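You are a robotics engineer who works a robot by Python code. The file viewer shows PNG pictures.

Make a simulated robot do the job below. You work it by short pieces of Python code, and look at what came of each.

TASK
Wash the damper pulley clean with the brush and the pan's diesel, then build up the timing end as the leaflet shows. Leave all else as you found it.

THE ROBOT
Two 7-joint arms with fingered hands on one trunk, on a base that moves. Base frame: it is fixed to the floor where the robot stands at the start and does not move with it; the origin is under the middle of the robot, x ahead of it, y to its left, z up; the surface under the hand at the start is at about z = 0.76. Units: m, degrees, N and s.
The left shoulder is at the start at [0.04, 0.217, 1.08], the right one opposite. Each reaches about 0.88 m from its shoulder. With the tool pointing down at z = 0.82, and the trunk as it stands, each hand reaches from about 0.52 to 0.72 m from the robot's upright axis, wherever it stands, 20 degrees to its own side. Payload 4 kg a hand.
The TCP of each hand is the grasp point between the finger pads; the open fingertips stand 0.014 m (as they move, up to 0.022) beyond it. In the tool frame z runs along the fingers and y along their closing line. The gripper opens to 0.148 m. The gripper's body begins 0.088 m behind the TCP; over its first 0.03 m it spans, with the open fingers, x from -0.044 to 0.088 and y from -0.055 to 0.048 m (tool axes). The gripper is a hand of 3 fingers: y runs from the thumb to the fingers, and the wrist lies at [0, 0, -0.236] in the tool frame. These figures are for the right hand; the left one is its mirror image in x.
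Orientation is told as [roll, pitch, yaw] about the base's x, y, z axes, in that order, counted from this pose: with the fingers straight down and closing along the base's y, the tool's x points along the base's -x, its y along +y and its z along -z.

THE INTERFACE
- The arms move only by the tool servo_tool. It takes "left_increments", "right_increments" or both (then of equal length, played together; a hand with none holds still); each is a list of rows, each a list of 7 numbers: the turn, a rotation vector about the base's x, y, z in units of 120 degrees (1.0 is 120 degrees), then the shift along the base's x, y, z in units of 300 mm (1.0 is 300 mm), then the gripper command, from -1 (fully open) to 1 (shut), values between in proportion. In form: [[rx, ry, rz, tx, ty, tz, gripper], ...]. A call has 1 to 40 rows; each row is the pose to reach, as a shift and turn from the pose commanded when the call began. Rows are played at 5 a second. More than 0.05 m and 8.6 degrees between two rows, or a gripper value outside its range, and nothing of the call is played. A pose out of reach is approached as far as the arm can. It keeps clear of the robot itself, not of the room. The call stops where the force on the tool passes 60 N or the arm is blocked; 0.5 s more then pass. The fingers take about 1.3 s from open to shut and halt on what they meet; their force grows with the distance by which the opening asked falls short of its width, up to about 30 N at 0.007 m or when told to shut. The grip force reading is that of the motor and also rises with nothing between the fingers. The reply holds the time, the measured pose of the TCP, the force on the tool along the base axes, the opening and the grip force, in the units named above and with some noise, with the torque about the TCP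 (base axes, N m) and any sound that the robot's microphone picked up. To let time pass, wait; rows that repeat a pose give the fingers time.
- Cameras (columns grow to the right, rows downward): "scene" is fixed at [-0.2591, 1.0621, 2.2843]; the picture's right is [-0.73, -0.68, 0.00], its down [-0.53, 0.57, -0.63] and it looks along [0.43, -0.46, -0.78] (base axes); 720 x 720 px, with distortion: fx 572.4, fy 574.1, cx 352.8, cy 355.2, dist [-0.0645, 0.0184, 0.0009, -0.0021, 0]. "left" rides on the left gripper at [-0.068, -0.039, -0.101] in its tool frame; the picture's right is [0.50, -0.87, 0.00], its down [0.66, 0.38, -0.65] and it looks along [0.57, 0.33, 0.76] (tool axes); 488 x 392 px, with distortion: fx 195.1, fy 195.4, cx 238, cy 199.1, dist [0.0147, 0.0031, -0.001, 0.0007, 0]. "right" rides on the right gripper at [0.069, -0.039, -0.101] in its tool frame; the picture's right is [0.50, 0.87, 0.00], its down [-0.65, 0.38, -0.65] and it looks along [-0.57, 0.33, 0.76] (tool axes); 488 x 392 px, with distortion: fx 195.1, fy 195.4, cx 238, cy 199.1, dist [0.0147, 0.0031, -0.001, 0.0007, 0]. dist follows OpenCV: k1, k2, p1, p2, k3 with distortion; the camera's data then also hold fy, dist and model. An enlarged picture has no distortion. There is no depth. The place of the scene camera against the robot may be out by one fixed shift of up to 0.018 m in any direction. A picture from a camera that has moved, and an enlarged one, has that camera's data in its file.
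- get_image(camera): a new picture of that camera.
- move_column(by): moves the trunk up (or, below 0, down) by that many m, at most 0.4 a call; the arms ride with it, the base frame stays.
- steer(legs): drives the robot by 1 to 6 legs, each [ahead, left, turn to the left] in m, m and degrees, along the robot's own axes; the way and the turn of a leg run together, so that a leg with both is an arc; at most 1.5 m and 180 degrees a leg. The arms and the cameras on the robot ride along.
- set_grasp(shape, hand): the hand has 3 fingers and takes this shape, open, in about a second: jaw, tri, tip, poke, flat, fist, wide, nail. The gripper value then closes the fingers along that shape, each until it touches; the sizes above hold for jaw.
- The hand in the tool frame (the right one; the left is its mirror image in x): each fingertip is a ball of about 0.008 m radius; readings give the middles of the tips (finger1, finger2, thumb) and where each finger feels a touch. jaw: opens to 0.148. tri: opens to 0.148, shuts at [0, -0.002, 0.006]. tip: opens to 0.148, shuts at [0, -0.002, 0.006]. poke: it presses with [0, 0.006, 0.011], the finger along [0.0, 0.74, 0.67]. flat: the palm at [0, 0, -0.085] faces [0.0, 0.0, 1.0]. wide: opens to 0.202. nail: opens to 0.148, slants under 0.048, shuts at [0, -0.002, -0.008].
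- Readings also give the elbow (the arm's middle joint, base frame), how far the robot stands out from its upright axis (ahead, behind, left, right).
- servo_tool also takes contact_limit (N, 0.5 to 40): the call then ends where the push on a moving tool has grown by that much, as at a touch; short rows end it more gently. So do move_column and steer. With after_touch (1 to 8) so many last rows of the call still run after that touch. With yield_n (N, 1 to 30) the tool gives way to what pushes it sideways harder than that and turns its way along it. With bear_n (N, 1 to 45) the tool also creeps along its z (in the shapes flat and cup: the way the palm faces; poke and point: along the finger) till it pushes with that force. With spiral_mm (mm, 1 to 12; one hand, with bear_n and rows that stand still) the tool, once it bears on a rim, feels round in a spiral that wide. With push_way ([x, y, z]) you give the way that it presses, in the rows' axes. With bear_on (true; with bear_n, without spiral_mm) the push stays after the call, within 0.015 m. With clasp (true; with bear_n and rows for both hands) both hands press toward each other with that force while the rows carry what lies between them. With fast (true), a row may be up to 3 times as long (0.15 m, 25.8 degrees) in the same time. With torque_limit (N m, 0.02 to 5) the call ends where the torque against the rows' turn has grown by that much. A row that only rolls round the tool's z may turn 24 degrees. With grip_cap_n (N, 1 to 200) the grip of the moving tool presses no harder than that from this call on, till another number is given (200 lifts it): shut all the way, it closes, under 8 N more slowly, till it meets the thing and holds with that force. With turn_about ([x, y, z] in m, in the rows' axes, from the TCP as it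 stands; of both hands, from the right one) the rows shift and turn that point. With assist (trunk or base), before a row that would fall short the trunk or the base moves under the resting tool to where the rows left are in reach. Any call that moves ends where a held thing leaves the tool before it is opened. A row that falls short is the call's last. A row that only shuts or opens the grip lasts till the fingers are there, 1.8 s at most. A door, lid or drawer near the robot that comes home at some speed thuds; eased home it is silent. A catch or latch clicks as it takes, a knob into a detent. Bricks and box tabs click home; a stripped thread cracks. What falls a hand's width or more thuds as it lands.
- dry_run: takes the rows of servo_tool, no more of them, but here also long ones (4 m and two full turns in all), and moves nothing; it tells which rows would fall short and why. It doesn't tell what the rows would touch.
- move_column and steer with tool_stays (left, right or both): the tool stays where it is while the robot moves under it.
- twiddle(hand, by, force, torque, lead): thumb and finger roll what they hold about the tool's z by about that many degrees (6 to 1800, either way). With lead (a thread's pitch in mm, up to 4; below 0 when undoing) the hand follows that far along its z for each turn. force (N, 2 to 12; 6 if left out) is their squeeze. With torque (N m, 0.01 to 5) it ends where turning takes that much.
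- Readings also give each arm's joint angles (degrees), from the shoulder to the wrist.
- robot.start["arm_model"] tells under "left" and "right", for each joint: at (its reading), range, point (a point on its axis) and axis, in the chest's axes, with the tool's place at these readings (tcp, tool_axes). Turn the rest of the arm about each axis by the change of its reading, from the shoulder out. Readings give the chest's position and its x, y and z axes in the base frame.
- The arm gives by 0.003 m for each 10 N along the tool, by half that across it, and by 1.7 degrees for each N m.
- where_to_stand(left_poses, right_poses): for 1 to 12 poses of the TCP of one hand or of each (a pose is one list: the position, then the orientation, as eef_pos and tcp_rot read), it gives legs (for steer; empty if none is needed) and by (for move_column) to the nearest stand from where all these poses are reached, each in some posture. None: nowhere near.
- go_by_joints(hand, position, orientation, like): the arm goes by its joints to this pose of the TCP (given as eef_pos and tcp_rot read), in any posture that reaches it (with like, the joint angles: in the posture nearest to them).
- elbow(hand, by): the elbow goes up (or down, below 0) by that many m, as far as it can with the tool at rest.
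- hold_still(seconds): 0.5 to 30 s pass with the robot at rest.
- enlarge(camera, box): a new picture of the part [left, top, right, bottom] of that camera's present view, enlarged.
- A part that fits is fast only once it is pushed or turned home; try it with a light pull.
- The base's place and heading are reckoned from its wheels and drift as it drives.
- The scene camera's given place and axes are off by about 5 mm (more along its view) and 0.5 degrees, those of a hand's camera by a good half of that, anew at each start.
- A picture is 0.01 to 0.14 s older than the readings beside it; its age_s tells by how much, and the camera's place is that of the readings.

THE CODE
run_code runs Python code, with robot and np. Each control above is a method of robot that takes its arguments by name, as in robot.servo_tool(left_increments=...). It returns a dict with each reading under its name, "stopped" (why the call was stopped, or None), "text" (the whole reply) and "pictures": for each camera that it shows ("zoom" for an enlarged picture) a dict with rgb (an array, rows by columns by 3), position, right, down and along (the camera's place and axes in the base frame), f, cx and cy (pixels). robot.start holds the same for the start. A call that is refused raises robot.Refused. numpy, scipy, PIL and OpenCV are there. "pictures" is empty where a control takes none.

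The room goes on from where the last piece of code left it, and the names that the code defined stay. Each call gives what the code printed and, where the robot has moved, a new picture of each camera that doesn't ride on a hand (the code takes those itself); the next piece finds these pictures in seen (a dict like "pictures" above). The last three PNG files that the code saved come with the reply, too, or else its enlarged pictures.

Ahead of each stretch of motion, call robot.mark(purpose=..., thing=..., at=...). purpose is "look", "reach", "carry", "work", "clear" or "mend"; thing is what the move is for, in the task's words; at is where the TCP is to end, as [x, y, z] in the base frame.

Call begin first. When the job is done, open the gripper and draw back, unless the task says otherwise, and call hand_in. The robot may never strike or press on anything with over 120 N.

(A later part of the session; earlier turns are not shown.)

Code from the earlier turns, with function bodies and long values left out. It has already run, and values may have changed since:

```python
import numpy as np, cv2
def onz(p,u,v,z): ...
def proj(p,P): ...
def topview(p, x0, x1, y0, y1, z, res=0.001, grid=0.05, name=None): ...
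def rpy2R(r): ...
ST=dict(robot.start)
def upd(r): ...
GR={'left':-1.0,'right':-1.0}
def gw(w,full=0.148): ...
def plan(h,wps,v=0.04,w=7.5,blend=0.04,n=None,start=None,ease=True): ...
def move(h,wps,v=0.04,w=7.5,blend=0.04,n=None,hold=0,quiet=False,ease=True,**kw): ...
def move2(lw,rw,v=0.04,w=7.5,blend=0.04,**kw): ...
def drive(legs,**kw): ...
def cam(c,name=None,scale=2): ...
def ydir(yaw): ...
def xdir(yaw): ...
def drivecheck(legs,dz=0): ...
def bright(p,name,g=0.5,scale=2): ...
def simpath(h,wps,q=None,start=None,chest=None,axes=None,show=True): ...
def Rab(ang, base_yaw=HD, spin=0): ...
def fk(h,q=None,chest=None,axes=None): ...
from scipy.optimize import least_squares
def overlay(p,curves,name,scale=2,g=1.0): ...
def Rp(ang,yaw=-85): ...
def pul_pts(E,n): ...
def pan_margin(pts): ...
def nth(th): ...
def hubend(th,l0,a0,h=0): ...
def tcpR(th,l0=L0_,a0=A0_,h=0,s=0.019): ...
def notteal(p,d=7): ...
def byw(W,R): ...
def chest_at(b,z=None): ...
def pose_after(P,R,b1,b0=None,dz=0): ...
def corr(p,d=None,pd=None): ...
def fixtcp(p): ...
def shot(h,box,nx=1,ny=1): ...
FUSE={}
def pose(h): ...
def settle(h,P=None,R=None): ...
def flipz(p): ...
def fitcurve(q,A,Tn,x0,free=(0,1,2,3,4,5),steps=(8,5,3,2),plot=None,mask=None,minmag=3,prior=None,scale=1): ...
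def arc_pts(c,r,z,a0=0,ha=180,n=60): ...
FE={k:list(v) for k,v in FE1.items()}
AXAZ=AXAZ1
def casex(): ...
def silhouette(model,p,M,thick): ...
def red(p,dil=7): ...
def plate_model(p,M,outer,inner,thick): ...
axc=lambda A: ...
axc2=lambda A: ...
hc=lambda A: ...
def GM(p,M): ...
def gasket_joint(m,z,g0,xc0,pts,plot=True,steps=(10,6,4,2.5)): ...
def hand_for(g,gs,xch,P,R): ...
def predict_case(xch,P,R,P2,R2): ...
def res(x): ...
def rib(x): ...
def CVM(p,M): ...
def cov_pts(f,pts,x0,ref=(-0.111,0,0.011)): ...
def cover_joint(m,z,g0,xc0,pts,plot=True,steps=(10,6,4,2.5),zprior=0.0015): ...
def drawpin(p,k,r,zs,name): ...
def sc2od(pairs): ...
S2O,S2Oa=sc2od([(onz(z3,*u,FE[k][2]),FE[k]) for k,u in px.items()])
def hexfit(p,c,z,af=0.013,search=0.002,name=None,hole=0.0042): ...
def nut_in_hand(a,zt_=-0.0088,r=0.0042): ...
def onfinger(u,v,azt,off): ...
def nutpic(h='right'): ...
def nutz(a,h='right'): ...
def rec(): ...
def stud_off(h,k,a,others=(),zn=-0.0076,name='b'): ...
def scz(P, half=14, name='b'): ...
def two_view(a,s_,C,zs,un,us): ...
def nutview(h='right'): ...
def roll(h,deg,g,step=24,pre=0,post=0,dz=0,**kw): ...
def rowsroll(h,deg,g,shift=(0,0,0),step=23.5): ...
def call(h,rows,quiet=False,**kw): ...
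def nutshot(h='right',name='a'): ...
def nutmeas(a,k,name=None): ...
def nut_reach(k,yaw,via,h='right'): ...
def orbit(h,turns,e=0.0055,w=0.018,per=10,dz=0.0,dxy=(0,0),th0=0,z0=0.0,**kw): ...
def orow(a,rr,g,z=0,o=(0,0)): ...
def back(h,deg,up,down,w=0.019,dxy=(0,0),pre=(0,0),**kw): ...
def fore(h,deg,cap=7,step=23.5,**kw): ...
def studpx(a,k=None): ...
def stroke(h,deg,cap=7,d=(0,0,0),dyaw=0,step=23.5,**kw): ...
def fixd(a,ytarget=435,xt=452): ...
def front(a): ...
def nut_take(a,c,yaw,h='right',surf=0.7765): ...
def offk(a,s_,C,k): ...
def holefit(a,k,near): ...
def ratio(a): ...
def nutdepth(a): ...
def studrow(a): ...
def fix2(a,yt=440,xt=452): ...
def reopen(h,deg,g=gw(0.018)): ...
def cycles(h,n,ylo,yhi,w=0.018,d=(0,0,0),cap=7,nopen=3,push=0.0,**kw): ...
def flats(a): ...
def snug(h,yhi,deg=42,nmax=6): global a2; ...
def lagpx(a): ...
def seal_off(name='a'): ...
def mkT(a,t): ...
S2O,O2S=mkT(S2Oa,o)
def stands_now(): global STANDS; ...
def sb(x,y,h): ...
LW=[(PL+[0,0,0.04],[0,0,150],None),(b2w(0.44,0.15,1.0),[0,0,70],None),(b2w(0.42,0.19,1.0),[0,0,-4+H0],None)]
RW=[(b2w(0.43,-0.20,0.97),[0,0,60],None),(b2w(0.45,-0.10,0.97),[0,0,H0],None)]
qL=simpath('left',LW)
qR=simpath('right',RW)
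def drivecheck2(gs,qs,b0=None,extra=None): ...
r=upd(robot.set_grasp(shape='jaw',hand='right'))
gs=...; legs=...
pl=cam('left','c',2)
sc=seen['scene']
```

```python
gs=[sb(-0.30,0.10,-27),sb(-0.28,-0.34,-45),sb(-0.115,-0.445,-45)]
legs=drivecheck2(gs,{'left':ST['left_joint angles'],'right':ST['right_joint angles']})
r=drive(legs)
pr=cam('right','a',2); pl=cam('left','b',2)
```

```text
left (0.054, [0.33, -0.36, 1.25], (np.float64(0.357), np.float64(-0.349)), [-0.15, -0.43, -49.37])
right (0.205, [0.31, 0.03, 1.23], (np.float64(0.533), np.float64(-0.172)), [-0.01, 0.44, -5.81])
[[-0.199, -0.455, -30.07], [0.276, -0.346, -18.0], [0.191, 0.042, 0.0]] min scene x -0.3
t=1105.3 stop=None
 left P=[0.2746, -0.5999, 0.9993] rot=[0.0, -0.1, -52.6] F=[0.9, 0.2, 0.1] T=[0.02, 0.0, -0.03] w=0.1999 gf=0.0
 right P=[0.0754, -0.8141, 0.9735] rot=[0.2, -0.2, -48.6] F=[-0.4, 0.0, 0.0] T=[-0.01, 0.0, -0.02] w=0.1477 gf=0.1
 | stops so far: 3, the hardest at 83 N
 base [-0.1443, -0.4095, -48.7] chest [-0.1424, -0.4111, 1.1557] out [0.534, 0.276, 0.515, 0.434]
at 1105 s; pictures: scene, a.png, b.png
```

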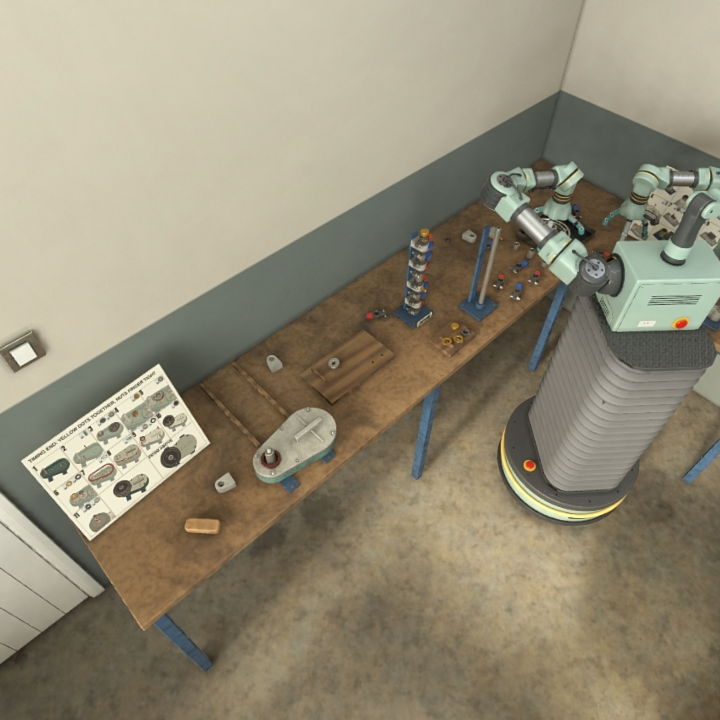

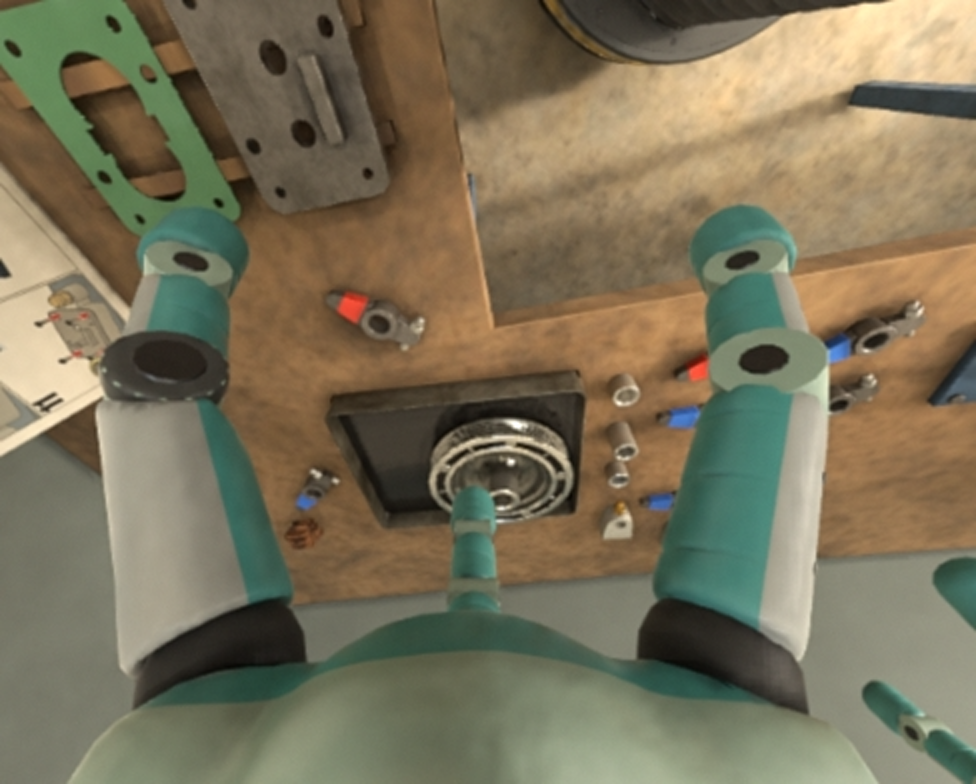

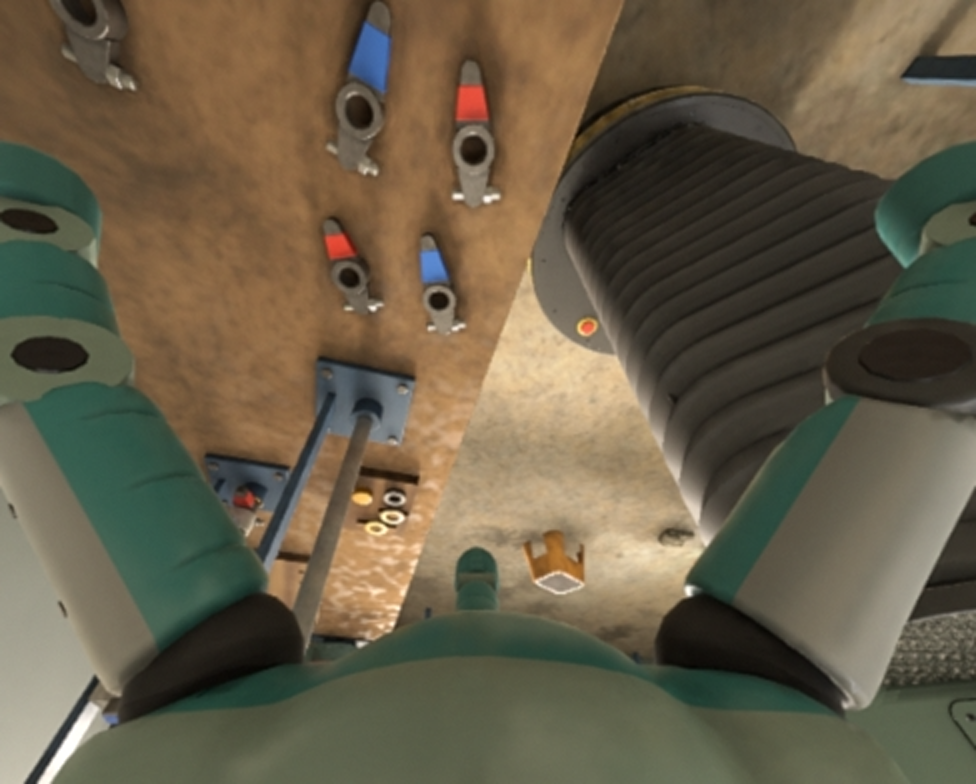

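```python
pr.update(hand='right',tcp=pose('right')); pl.update(hand='left',tcp=pose('left')); cr_=corr(fixtcp(pr)); cl_=corr(fixtcp(pl))
pairs=[((0.302,-0.749),onz(cr_,582/2,370/2,0.793)),((0.268,-1.003),onz(cr_,328/2,396/2,0.793)),((0.481,-1.030),onz(cr_,388/2,528/2,0.793)),((0.5136,-0.778),onz(cr_,578/2,515/2,0.793)),((0.388,-0.325),onz(cl_,368/2,408/2,0.775))]
print([np.round(p[1],3) for p in pairs])
f_,a_=sc2od(pairs)
print('old',S2O([0.392,-0.892,0]),S2Oa,'new',f_([0.392,-0.892,0]),a_)
print('inner corner',onz(cr_,495/2,325/2,0.76),onz(cr_,435/2,0,0.76),onz(cr_,976/2,230/2,0.76))
```

```text
[array([ 0.231, -0.765,  0.793]), array([ 0.184, -1.001,  0.793]), array([ 0.415, -1.055,  0.793]), array([ 0.465, -0.806,  0.793]), array([ 0.371, -0.36 ,  0.775])]
rot -4.77 res [[16.6, 3.3], [7.9, -11.6], [-12.9, -2.4], [-9.3, -2.9], [-2.3, 13.5]]
old [ 0.31809129 -0.91494805  0.        ] -4.370053973132082 new [ 0.32509952 -0.91204843  0.        ] -4.768084220364527
inner corner [ 0.18006707 -0.831119    0.76      ] [-0.02982757 -0.80359161  0.76      ] [ 0.22018563 -0.46140175  0.76      ]
at 1105 s; pictures: none, as the robot has not moved
```

```python
HP=-49.5; aV=xdir(HP); lV=ydir(HP); PANROT=-7.2-4.5
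PC=S2O([0.392,-0.892,0.763]); PCEN=S2O([0.4055,-0.850,0]); print(PC,PCEN,(PCEN-PC)@lV,(PCEN-PC)@aV)
def RLh(pitch,az=HP+90,spin=0): return Rab(-(90-pitch),az-90,spin)
L0_,A0_=0.0225,-0.006
for bb in (sb(-0.037,-0.508,-45),sb(-0.05,-0.495,-45)):
    print('base',np.round(bb,3))
    ch,ax=chest_at(bb,1.14)
    st=pose_after(*pose('right'),bb,dz=-0.015)
    q=simpath('right',[(PCEN+[0,0,0.90],Rp(0,HP),0),(PCEN+[0,0,0.807],None,0)],None,st,ch,ax)
    q=simpath('right',[(tcpR(k,L0_,A0_),Rp(k,HP),0) for k in (35,56,70,85)],q,(PCEN+[0,0,0.807],Rp(0,HP)),ch,ax); print(fk('right',q,ch,ax)[0].round(2).tolist())
    st=pose_after(*pose('left'),bb,dz=-0.015)
    def GL(th,h=0): return hubend(th,L0_,A0_,h)+0.038*nth(th)
    W0=GL(90)
    wl=[(byw(W0+0.19*lV+[0,0,0.22],RLh(55)),RLh(55),0),(W0+0.055*lV+[0,0,0.022],RLh(10),0),(W0,RLh(2),0)]
    q=simpath('left',wl,None,st,ch,ax); print(fk('left',q,ch,ax)[0].round(2).tolist())
    q=simpath('left',[(GL(t),RLh(t-90),0) for t in (100,120,140,160)]+[(GL(160)+[0,0,0.03],RLh(90),0)],q,(W0,RLh(2)),ch,ax)
for t in (90,100,120,140,150,160): print(t,GL(t).round(3),np.round(pan_margin(pul_pts(hubend(t,L0_,A0_),nth(t))),4))
```

```text
[ 0.31809129 -0.91494805  0.763     ] [ 0.33475235 -0.87409883  0.        ] 0.03919861977674908 -0.020241497167894126
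base [ -0.08   -0.499 -49.37 ]
right q [  85.   -6. -104.   54. -113.   91.  123.] elbow [ 0.063 -0.895  1.105] err 0.0000 clear (0.399, [0.32, -0.78, 0.91], (np.float64(0.398), np.float64(-0.362)))
right q [ 49.  19. -52.  53. -67.  78.  62.] elbow [-0.113 -0.94   0.923] err 0.0000 clear (0.401, [0.32, -0.79, 0.85], (np.float64(0.398), np.float64(-0.362)))
[[-0.17, -0.62, 1.14], [-0.22, -0.67, 1.14], [-0.2, -0.75, 1.07], [-0.11, -0.94, 0.92], [-0.05, -1.0, 0.89], [0.12, -1.08, 0.86], [0.16, -1.04, 0.86], [0.3, -0.93, 0.84]]
left q [  51.   23.  -62.   50.  -52.   81. -128.] elbow [ 0.381 -0.519  0.937] err 0.0001 clear (0.025, [0.39, -0.46, 1.03], (np.float64(0.398), np.float64(-0.362)))
[[0.05, -0.43, 1.14], [0.11, -0.38, 1.14], [0.19, -0.42, 1.08], [0.38, -0.52, 0.94], [0.43, -0.59, 0.9], [0.49, -0.76, 0.85], [0.45, -0.8, 0.85], [0.31, -0.91, 0.84]]
left q [  93.   -8. -117.   52.  -94.   85.  -59.] elbow [ 0.284 -0.705  1.15 ] err 0.0000 clear (0.064, [0.31, -0.48, 1.01], (np.float64(0.357), np.float64(-0.349)))
base [ -0.092  -0.485 -49.37 ]
right q [  85.   -9. -104.   45. -112.   92.  117.] elbow [ 0.062 -0.866  1.102] err 0.0000 clear (0.399, [0.32, -0.78, 0.9], (np.float64(0.398), np.float64(-0.362)))
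right q [ 52.  16. -53.  44. -67.  82.  57.] elbow [-0.1   -0.925  0.936] err 0.0000 clear (0.401, [0.32, -0.79, 0.85], (np.float64(0.398), np.float64(-0.362)))
[[-0.18, -0.61, 1.14], [-0.23, -0.65, 1.14], [-0.2, -0.73, 1.08], [-0.1, -0.93, 0.94], [-0.04, -0.99, 0.9], [0.12, -1.08, 0.86], [0.16, -1.04, 0.86], [0.3, -0.93, 0.84]]
left q [  54.   19.  -63.   40.  -54.   87. -133.] elbow [ 0.361 -0.533  0.947] err 0.0001 clear (0.02, [0.35, -0.43, 1.18], (np.float64(0.357), np.float64(-0.349)))
[[0.04, -0.42, 1.14], [0.1, -0.37, 1.14], [0.18, -0.41, 1.08], [0.36, -0.53, 0.95], [0.42, -0.6, 0.91], [0.49, -0.76, 0.85], [0.45, -0.8, 0.85], [0.31, -0.91, 0.84]]
left q [  92.  -10. -117.   42.  -94.   88.  -67.] elbow [ 0.256 -0.7    1.139] err 0.0000 clear (0.07, [0.3, -0.48, 1.02], (np.float64(0.357), np.float64(-0.349)))
90 [ 0.309 -0.915  0.842] [0.0319 0.    ]
100 [ 0.298 -0.924  0.844] [0.0275 0.    ]
120 [ 0.277 -0.942  0.84 ] [0.0169 0.    ]
140 [ 0.258 -0.958  0.827] [0.0047 0.    ]
150 [ 0.25  -0.965  0.817] [-0.0072  0.    ]
160 [ 0.244 -0.97   0.806] [-0.0255  0.    ]
at 1105 s; pictures: none, as the robot has not moved
```

```python
def OO(P): return S2O(np.array(P,float)+[0.013,-0.003,0])
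bb=sb(-0.04,-0.508,-45)
for zc in (1.14,1.155):
    ch,ax=chest_at(bb,zc); st=pose_after(*pose('left'),bb,dz=zc-1.155)
    WAIT=(OO([0.585,-0.79,0.93]),rpy2R([0,0,HP]))
    q=simpath('left',[(WAIT[0],WAIT[1],0)],None,st,ch,ax)
    for azl in (HP+90,HP+86):
        W0=GL(90)
        wl=[(byw(OO([0.612,-0.755,1.10]),RLh(60,azl)),RLh(60,azl),0),(byw(OO([0.612,-0.70,0.965]),RLh(22,azl)),RLh(22,azl),0),(W0+0.055*xdir(azl)+[0,0,0.022],RLh(10,azl),0),(W0,RLh(3,azl),0)]
        q2=simpath('left',wl,q,WAIT,ch,ax)
print([np.round(w[0],3) for w in wl])
print('pedestal',onz(cr_,617/2,525/2,0.78),'tubes',[onz(cr_,u/2,v/2,z).round(3) for u,v,z in [(627,395,0.785),(625,447,0.80),(617,478,0.785)]])
legs=drivecheck2([bb],{'left':ST['left_joint angles'],'right':ST['right_joint angles']})
```

```text
left q [  99.   21. -113.   44. -101.  100. -100.] elbow [ 0.41  -0.581  1.188] err 0.0000 clear (0.04, [0.3, -0.42, 1.2], (np.float64(0.357), np.float64(-0.349)))
left q [  53.   24.  -65.   50.  -51.   80. -128.] elbow [ 0.382 -0.519  0.943] err 0.0001 clear (0.039, [0.38, -0.47, 1.01], (np.float64(0.398), np.float64(-0.362)))
left q [  56.   21.  -69.   41.  -52.   90. -135.] elbow [ 0.376 -0.544  0.955] err 0.0001 clear (0.05, [0.34, -0.47, 1.06], (np.float64(0.398), np.float64(-0.362)))
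left q [  98.   21. -112.   45. -101.   99.  -99.] elbow [ 0.411 -0.581  1.194] err 0.0000 clear (0.051, [0.3, -0.42, 1.22], (np.float64(0.357), np.float64(-0.349)))
left q [  52.   22.  -65.   46.  -51.   82. -131.] elbow [ 0.375 -0.526  0.954] err 0.0001 clear (0.044, [0.37, -0.48, 1.02], (np.float64(0.398), np.float64(-0.362)))
left q [  56.   18.  -69.   36.  -53.   93. -138.] elbow [ 0.368 -0.554  0.966] err 0.0001 clear (0.054, [0.34, -0.48, 1.08], (np.float64(0.398), np.float64(-0.362)))
[array([ 0.466, -0.869,  0.896]), array([ 0.389, -0.874,  0.877]), array([ 0.353, -0.882,  0.864]), array([ 0.309, -0.915,  0.842])]
pedestal [ 0.52851091 -0.75883027  0.78      ] tubes [array([ 0.282, -0.728,  0.785]), array([ 0.341, -0.738,  0.8  ]), array([ 0.413, -0.749,  0.785])]
left (0.044, [0.32, -0.37, 1.23], (np.float64(0.357), np.float64(-0.349)), [-0.12, -0.45, -49.0])
right (0.454, [0.06, -0.72, 1.02], (np.float64(0.357), np.float64(-0.349)), [-0.14, -0.41, -48.73])
[[0.108, -0.013, -0.67]] min scene x -0.104
at 1105 s; pictures: none, as the robot has not moved
```

```python
r=drive(legs)
if not r['stopped']:
    YG=HP+100
    LW=[([WAIT[0][0]-0.04,WAIT[0][1]+0.05,0.98],WAIT[1],-0.3),(WAIT[0],None,0.0)]
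    RW=[([0.24,-0.89,0.955],[0,0,0],-0.3),(PCEN+[0,0,0.90],[0,0,YG-10],gw(0.05)),(PCEN+[0,0,0.865],[0,0,YG],gw(0.046))]
    simpath('left',LW); simpath('right',RW)
    n=max(len(plan('left',LW)),len(plan('right',RW,w=8.3)))
    a_,b_=plan('left',LW,n=n),plan('right',RW,n=n); print(n,[round(float(np.linalg.norm((p[0]-q[0])[:2])),2) for p,q in zip(a_,b_)])
```

```text
t=1107.4 stop=None
 left P=[0.3321, -0.6943, 0.9995] rot=[0.2, -0.1, -53.3] F=[-0.2, 0.1, -0.7] T=[0.01, 0.05, -0.01] w=0.1999 gf=0.0
 right P=[0.1307, -0.9051, 0.9716] rot=[0.1, -0.2, -49.4] F=[-0.1, 0.6, -0.3] T=[0.01, -0.02, 0.0] w=0.1477 gf=0.0
 | stops so far: 3, the hardest at 83 N
 base [-0.0829, -0.499, -49.3] chest [-0.0836, -0.5006, 1.1554] out [0.533, 0.276, 0.515, 0.434]
left q [  98.   21. -112.   45. -101.   99.  -99.] elbow [ 0.412 -0.581  1.194] err 0.0000 clear (0.051, [0.3, -0.42, 1.22], (np.float64(0.357), np.float64(-0.349)))
right q [  93.   -7. -109.   55. -103.   90.   23.] elbow [ 0.063 -0.894  1.163] err 0.0000 clear (0.395, [0.35, -0.79, 0.9], (np.float64(0.398), np.float64(-0.362)))
14 [0.29, 0.28, 0.27, 0.26, 0.26, 0.25, 0.24, 0.23, 0.23, 0.21, 0.2, 0.19, 0.2, 0.2]
at 1107 s; pictures: scene
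```

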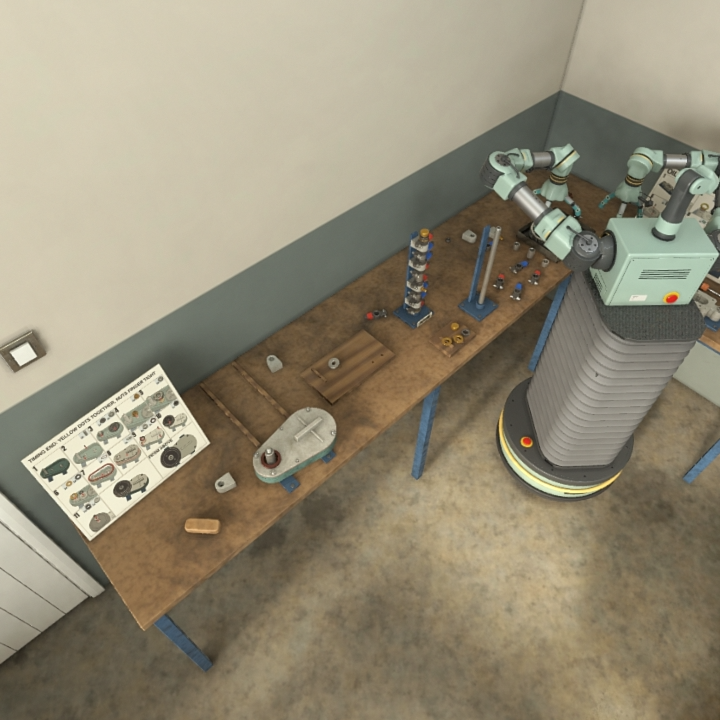

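```python
r=move2(LW,RW,v=0.04,w=8.3)
m=shot('right',[40,0,450,330],4,3); c=corr(m); bright(m,'a',0.7,1)
topview(c,0.18,0.48,-1.07,-0.75,0.793,0.0004,0.02,'b')
pl=cam('left','c',2)
```

```text
t=1111.5 stop=None
 left P=[0.5323, -0.8318, 0.931] rot=[0.1, 0.0, -49.7] F=[0.2, 0.1, 0.4] T=[0.02, -0.03, -0.05] w=0.1000 gf=0.1
 right P=[0.3339, -0.8765, 0.8664] rot=[0.1, 0.1, 50.4] F=[-0.3, 1.3, 0.6] T=[0.02, 0.01, 0.01] w=0.0453 gf=0.0
 | stops so far: 3, the hardest at 83 N
at 1112 s; pictures: scene, a.png, b.png, c.png
```

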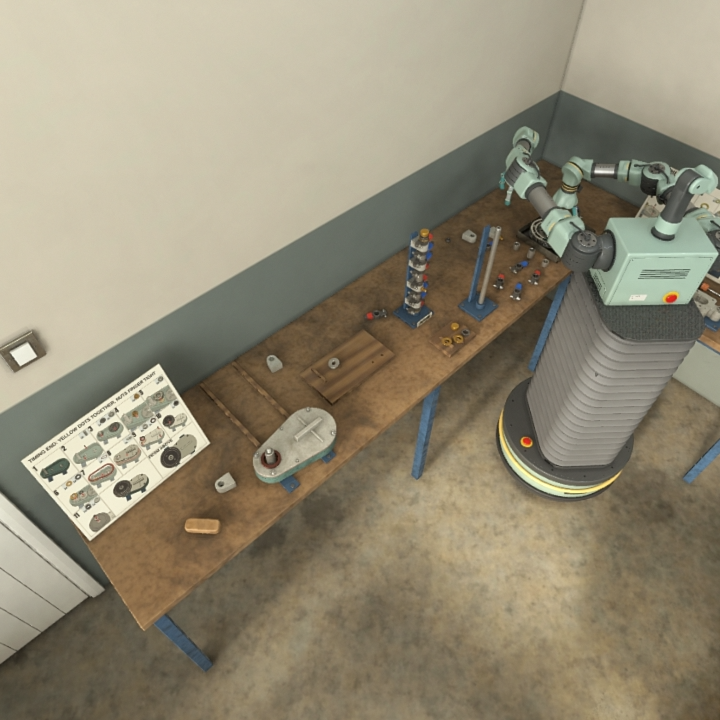

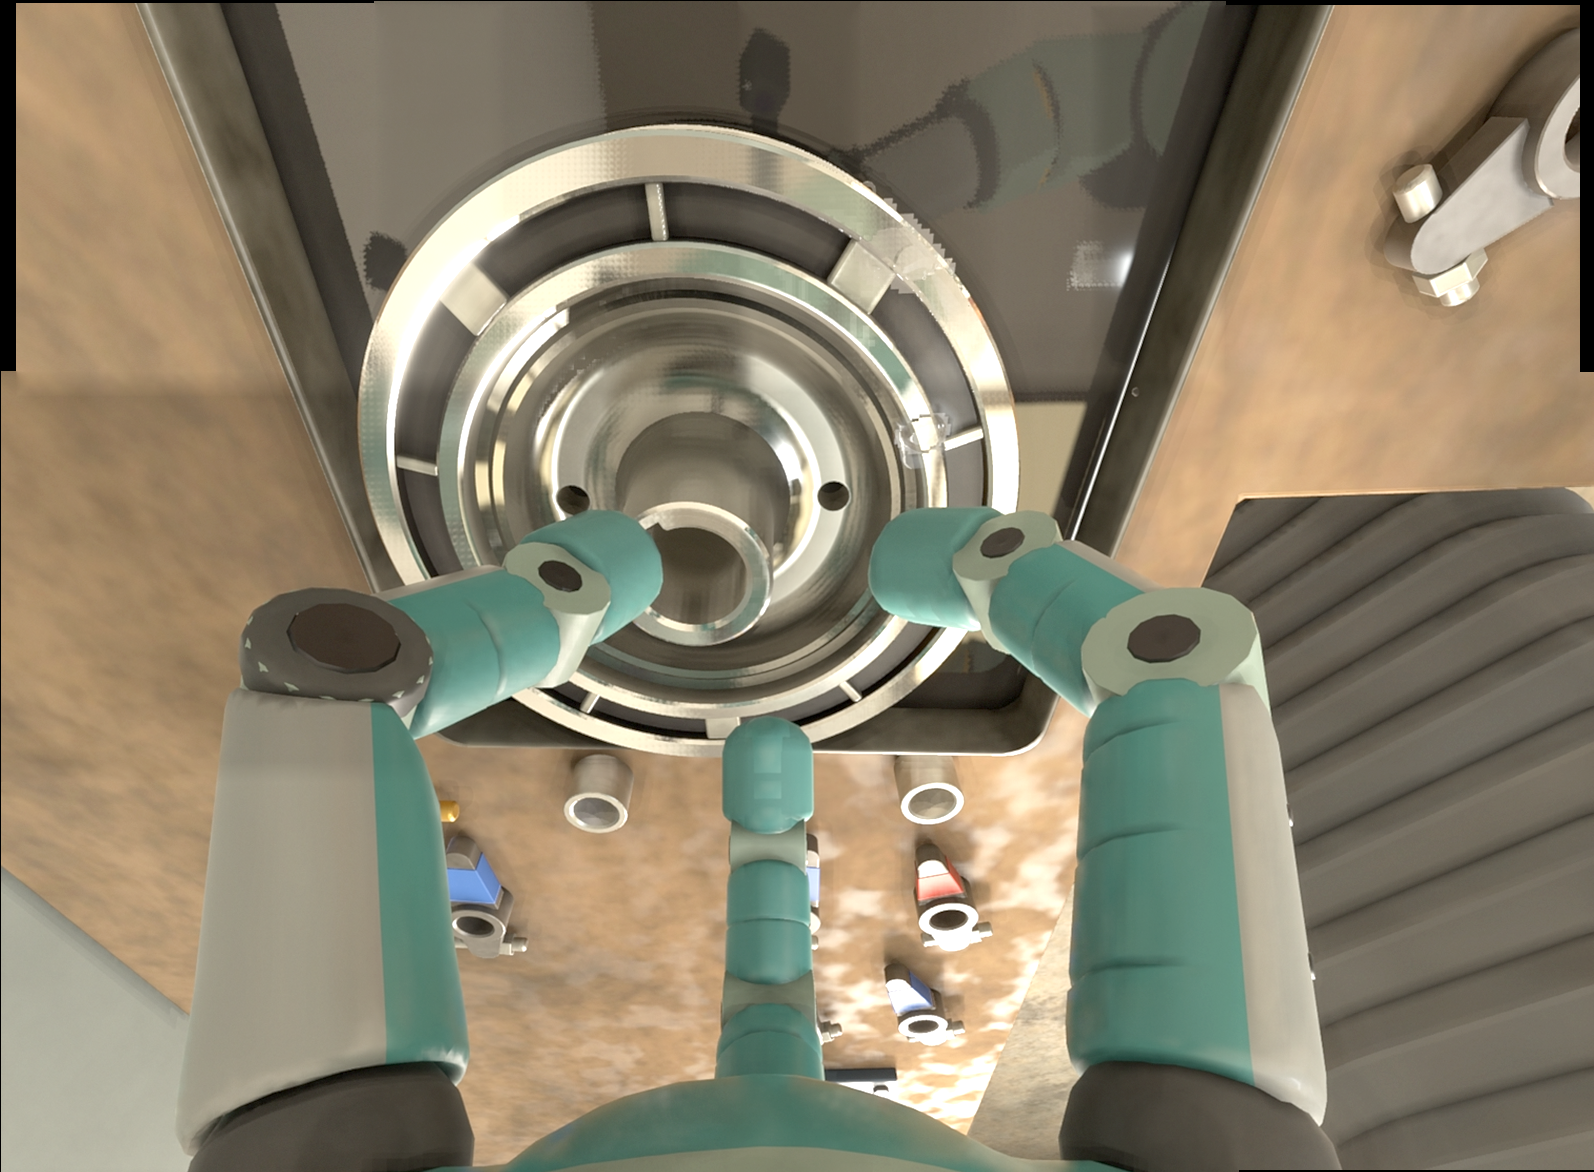

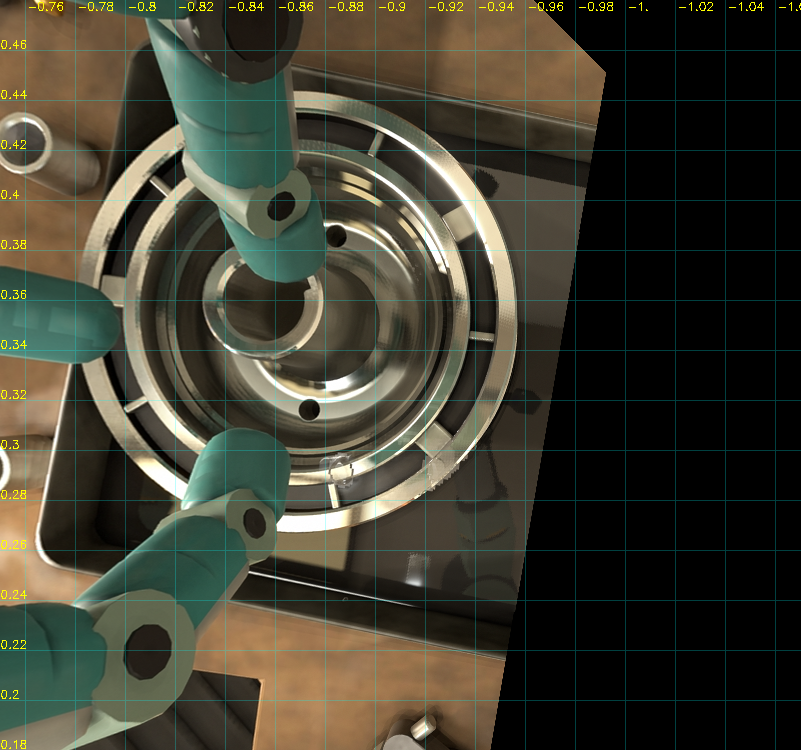

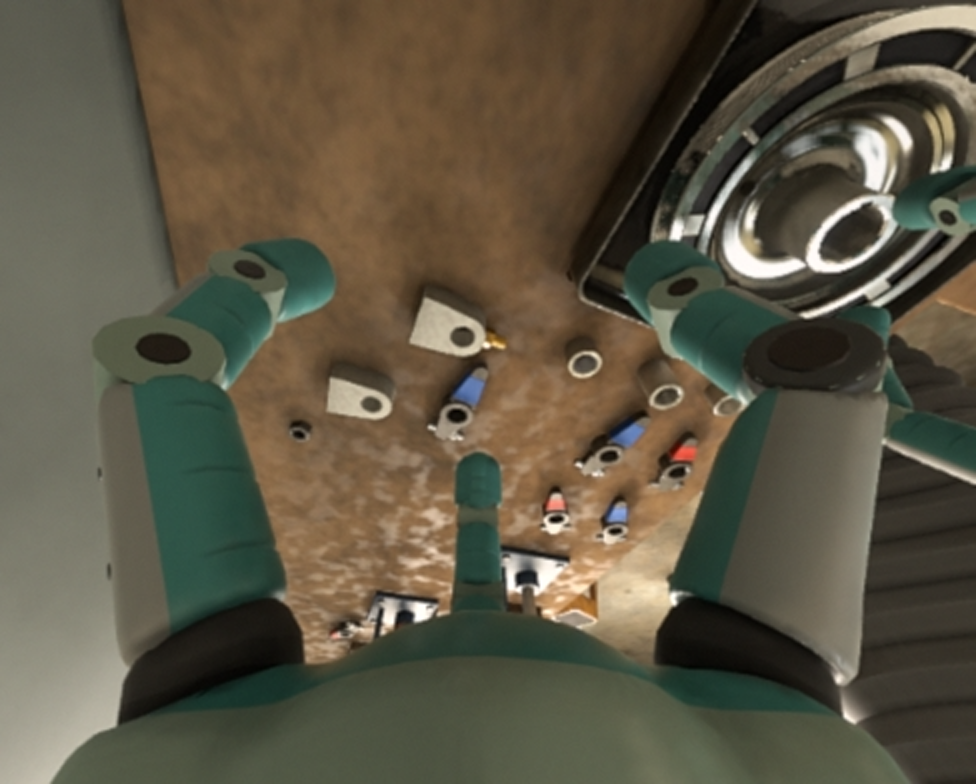

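```python
def cat(*parts): return np.vstack([p[0] for p in parts]),np.vstack([p[1] for p in parts])
PU=cat(arc_pts([0,0],0.01875,0.0),arc_pts([0,0],0.079,-0.021,n=120),arc_pts([0,0],0.0725,-0.021,n=90),arc_pts([0,0],0.062,-0.021,n=90))
x0=np.r_[onz(c,703,575,0.827),0,0,0]; print(x0)
xp,s=fitcurve(c,*PU,x0,free=(0,1,2),steps=(25,14,8,4),plot='a'); print(xp,s)
kw=onz(c,655,528,xp[2])-xp[:3]; print('keyway az',np.degrees(np.arctan2(kw[1],kw[0])))
for nm,(u,v) in dict(left1=(145,10),left2=(378,580),far1=(470,745),far2=(990,755),right1=(1330,10),right2=(1065,700),holeL=(572,498),holeR=(833,495)).items(): print(nm,onz(c,u,v,0.793).round(4))
```

```text
[ 0.34910576 -0.87495568  0.827       0.          0.          0.        ]
[ 0.35151392 -0.87690494  0.83204737  0.          0.          0.        ] n 279 med 0.95 px, good 0.52
keyway az -73.99715168120078
left1 [ 0.4288 -0.9875  0.793 ]
left2 [ 0.4507 -0.8701  0.793 ]
far1 [ 0.4546 -0.8019  0.793 ]
far2 [ 0.2715 -0.7653  0.793 ]
right1 [ 0.2163 -0.9514  0.793 ]
right2 [ 0.2473 -0.7879  0.793 ]
holeL [ 0.3857 -0.8848  0.793 ]
holeR [ 0.3162 -0.8738  0.793 ]
at 1112 s; pictures: a.png
```

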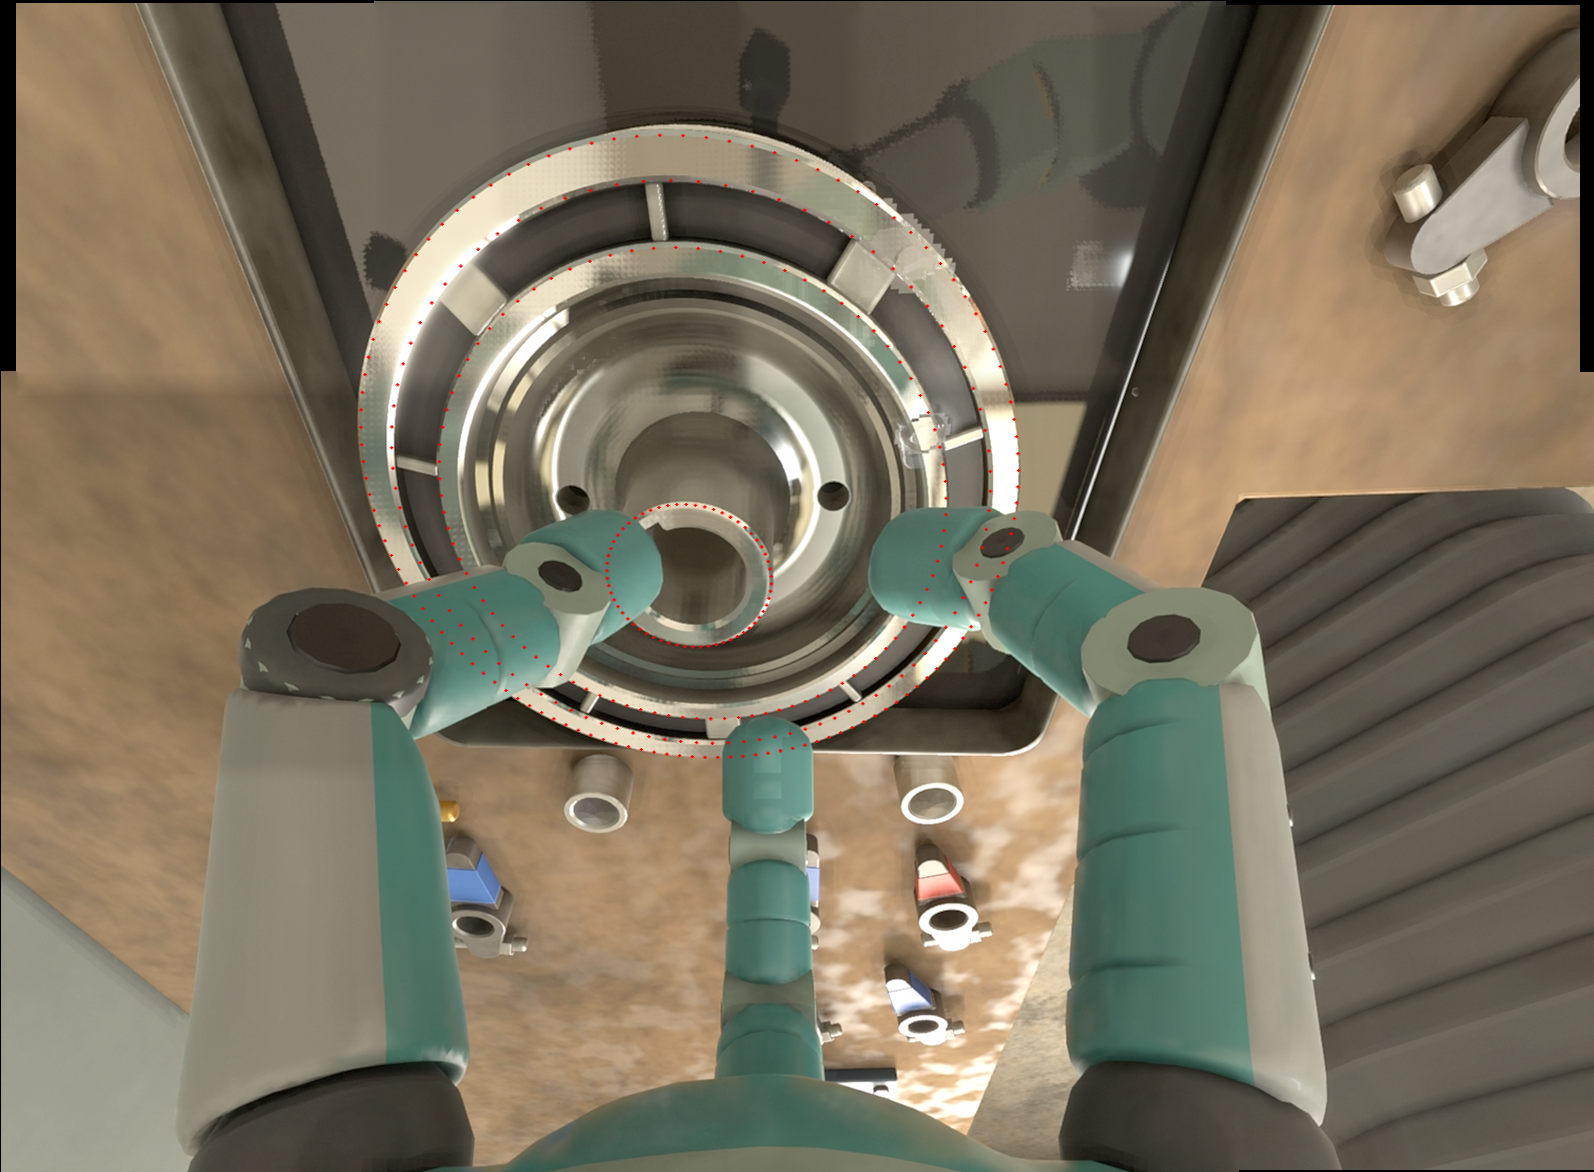

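```python
ml=shot('left',[280,0,488,180],2,2); cl=corr(ml); bright(ml,'b',0.7,1)
def edgeobs(q,A,Tn,s,mask=None,minmag=4):
    mk=notteal(q,15) if mask is None else mask; im=cv2.GaussianBlur(np.asarray(q['rgb']).astype(np.float32),(0,0),1.0)
    uv=proj(q,A); t=proj(q,A+1e-4*Tn)-uv; nr=np.c_[t[:,1],-t[:,0]]; nr/=np.linalg.norm(nr,axis=1)[:,None]+1e-12; ss=np.arange(-s-1,s+1.01,0.25); K=[];E=[]
    for k,(u,v) in enumerate(uv):
        if not(s+4<u<im.shape[1]-s-4 and s+4<v<im.shape[0]-s-4) or not mk[int(v),int(u)]: continue
        pt=(uv[k]+ss[:,None]*nr[k]).astype(np.float32); pr=cv2.remap(im,pt[None,:,0].copy(),pt[None,:,1].copy(),cv2.INTER_LINEAR)[0]
        g_=np.linalg.norm(pr[4:]-pr[:-4],axis=1); i=np.argmax(g_*np.exp(-0.5*(ss[2:-2]/s)**2))
        if g_[i]>minmag and pr.sum(1).min()>0: K.append(k); E.append(uv[k]+ss[2:-2][i]*nr[k])
    return np.array(K,int),np.array(E).reshape(-1,2),nr[K]
def multifit(pics,model,x0,free,steps=(12,8,5,3),plot=None,prior=None,scale=1e-3):
    x=np.array(x0,float); free=list(free)
    for s in steps:
        ob=[edgeobs(q,*model(x,i),s) for i,q in enumerate(pics)]
        def res(y):
            z=x.copy(); z[free]=y; e=np.concatenate([((proj(q,model(z,i)[0][K])-E)*nr).sum(1) for i,(q,(K,E,nr)) in enumerate(zip(pics,ob)) if len(K)])
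            return e if prior is None else np.r_[e,(z-np.array(x0))/np.array(prior)]
        x[free]=least_squares(res,x[free],loss='cauchy',f_scale=0.8,x_scale=np.broadcast_to(scale,x.shape)[free]).x
    e=np.abs(res(x[free]))
    if plot:
        for i,(q,n) in enumerate(zip(pics,plot)):
            if n: overlay(q,[model(x,i)[0]],n,scale=1,g=0.7)
    return x,'n %s med %.2f good %.2f'%([len(o[0]) for o in ob],np.median(e),(e<1).mean())
def mod(x,i): return cat(arc_pts(x[:2],x[3],x[2]),arc_pts(x[:2],x[4],x[2]-x[7],n=120),arc_pts(x[:2],x[5],x[2]-x[7],n=90),arc_pts(x[:2],x[6],x[2]-x[8],n=90))
x1,s=multifit([c],mod,[0.3515,-0.8765,0.829,0.0188,0.081,0.0735,0.0635,0.021,0.021],(0,1,3,4,5,6,7,8)); print(x1.round(4),s)
x2,s=multifit([c,cl],mod,x1,range(9),steps=(20,12,8,5,3),plot=('a','b')); print(x2.round(4),s)
```

```text
[ 0.352  -0.8756  0.829   0.0194  0.0812  0.0733  0.0638  0.0213  0.0217] n [272] med 0.52 good 0.80
[ 0.3513 -0.8772  0.832   0.019   0.0796  0.072   0.0626  0.0211  0.0211] n [272, 173] med 0.75 good 0.60
at 1112 s; pictures: a.png, b.png
```

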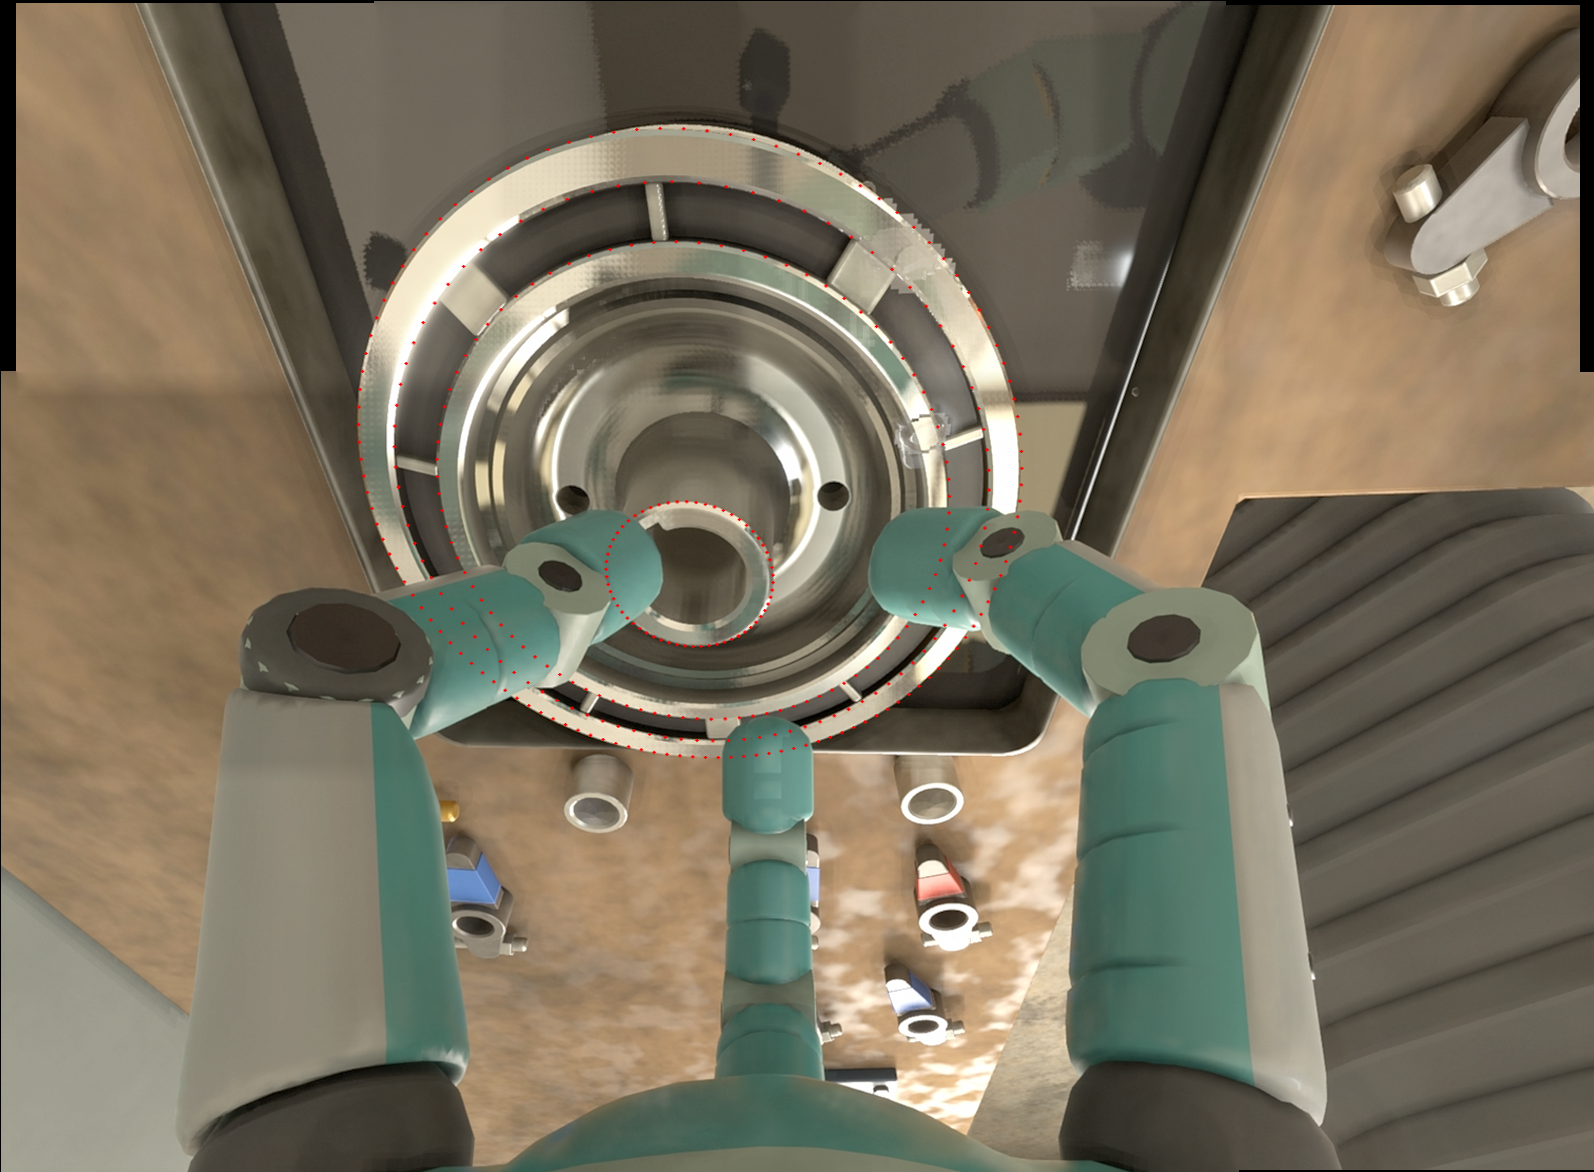

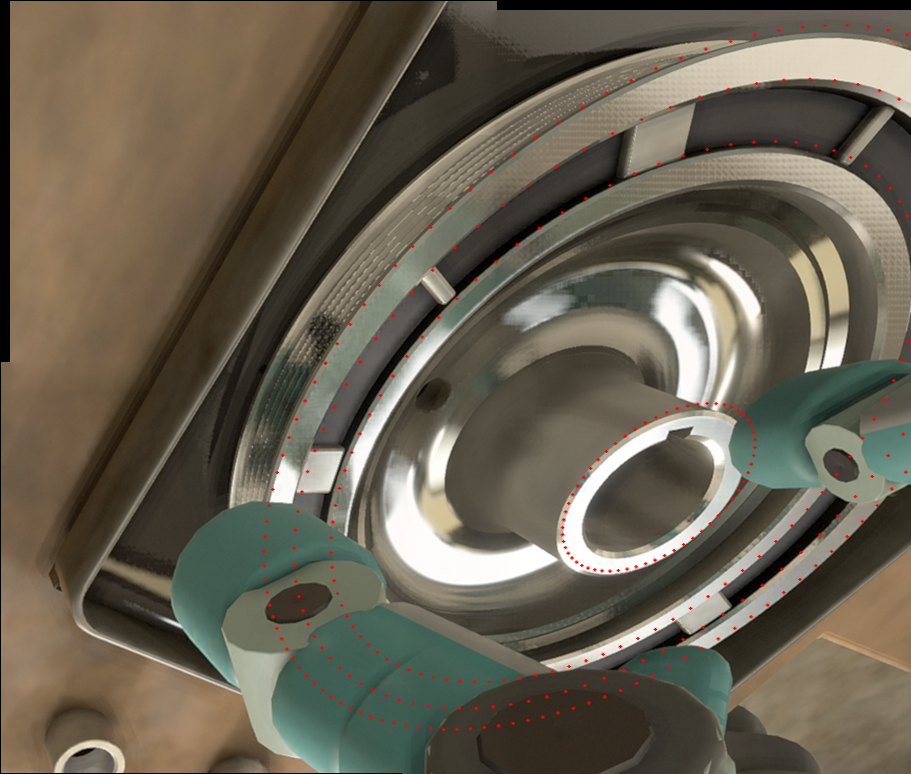

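```python
print('corner from left cam',onz(cl,76,622,0.794).round(4),onz(cl,440,8,0.794).round(4),onz(cl,235,692,0.794).round(4))
PC=np.array([0.334,-0.9095,0.763]); PANROT=-11.0; PCEN=np.array([0.3515,-0.8768,0])
print((PCEN-PC)@lV,(PCEN-PC)@aV)
L0_,A0_=0.025,-0.006
ks=[(0,-0.036,-0.012,0.010),(8,-0.026,-0.009,0.013),(16,-0.01,-0.008,0.015),(25,0.012,-0.008,0.015),(33,0.025,-0.006,0.010),(38,0.027,A0_,0.0),(47,0.027,A0_,-0.002),(56,0.026,A0_,-0.002)]
for k in ks:
    print(k[0],[np.round(pan_margin(pul_pts(hubend(*k),nth(k[0]-lag))),4).tolist() for lag in (0,4)],tcpR(*k).round(4))
for t in (70,90,110,130,135,140): print(t,np.round(pan_margin(pul_pts(hubend(t,L0_,A0_),nth(t))),4))
```

```text
corner from left cam [ 0.4587 -0.8047  0.794 ] [ 0.4333 -0.9465  0.794 ] [ 0.3989 -0.7906  0.794 ]
0.03454405557839749 -0.013499934229342786
0 [[0.0144, 0.01], [0.0169, 0.0054]] [ 0.3521 -0.8822  0.818 ]
8 [[0.0173, 0.013], [0.0159, 0.0172]] [ 0.3564 -0.8825  0.83  ]
16 [[0.016, 0.015], [0.0157, 0.0185]] [ 0.3631 -0.8781  0.8399]
25 [[0.018, 0.015], [0.0179, 0.0176]] [ 0.3719 -0.8705  0.8473]
33 [[0.0158, 0.01], [0.0159, 0.0117]] [ 0.3755 -0.8701  0.8475]
38 [[0.0123, 0.0], [0.0121, 0.0012]] [ 0.372  -0.8731  0.84  ]
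47 [[0.0183, -0.002], [0.0183, -0.0018]] [ 0.3626 -0.8812  0.8411]
56 [[0.0254, -0.002], [0.0255, -0.0028]] [ 0.3522 -0.89    0.8422]
70 [0.0383 0.    ]
90 [0.0337 0.    ]
110 [0.0241 0.    ]
130 [0.0119 0.    ]
135 [0.0083 0.    ]
140 [0.0051 0.    ]
at 1112 s; pictures: none, as the robot has not moved
```

```python
settle('right',*m['tcp'])
robot.mark(purpose='reach',thing='damper pulley',at=[0.3515,-0.8768,0.807])
r=move('right',[(PCEN+[0,0,0.858],[0,0,YG],gw(0.047)),(PCEN+[0,0,0.848],None,None)],v=0.015,blend=0.005,quiet=True)
r=move('right',[(PCEN+[0,0,0.807],None,None)],v=0.008,contact_limit=4)
m=shot('right',[90,20,400,300],3,3); xh,s=fitcurve(flipz(m),*cat(arc_pts([0,0],0.019,0.0),arc_pts([0,0],0.080,-0.021,n=120),arc_pts([0,0],0.072,-0.021,n=90),arc_pts([0,0],0.0627,-0.021,n=90)),[0,0,0.024,0,0,0],free=(0,1,2),steps=(25,14,8,4),plot='a'); print(xh.round(4),s)
```

```text
t=1115.1 stop=None
 right P=[0.3514, -0.8789, 0.8067] rot=[0.1, -0.1, 50.8] F=[1.0, -0.4, 1.8] T=[-0.06, 0.09, 0.0] w=0.0456 gf=0.1
 | right_touch: [[0.0445, 0.024, -0.0041], -, -]
 | stops so far: 3, the hardest at 83 N
[0.002  0.0008 0.0245 0.     0.     0.    ] n 287 med 1.16 px, good 0.44
at 1115 s; pictures: scene, a.png
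```

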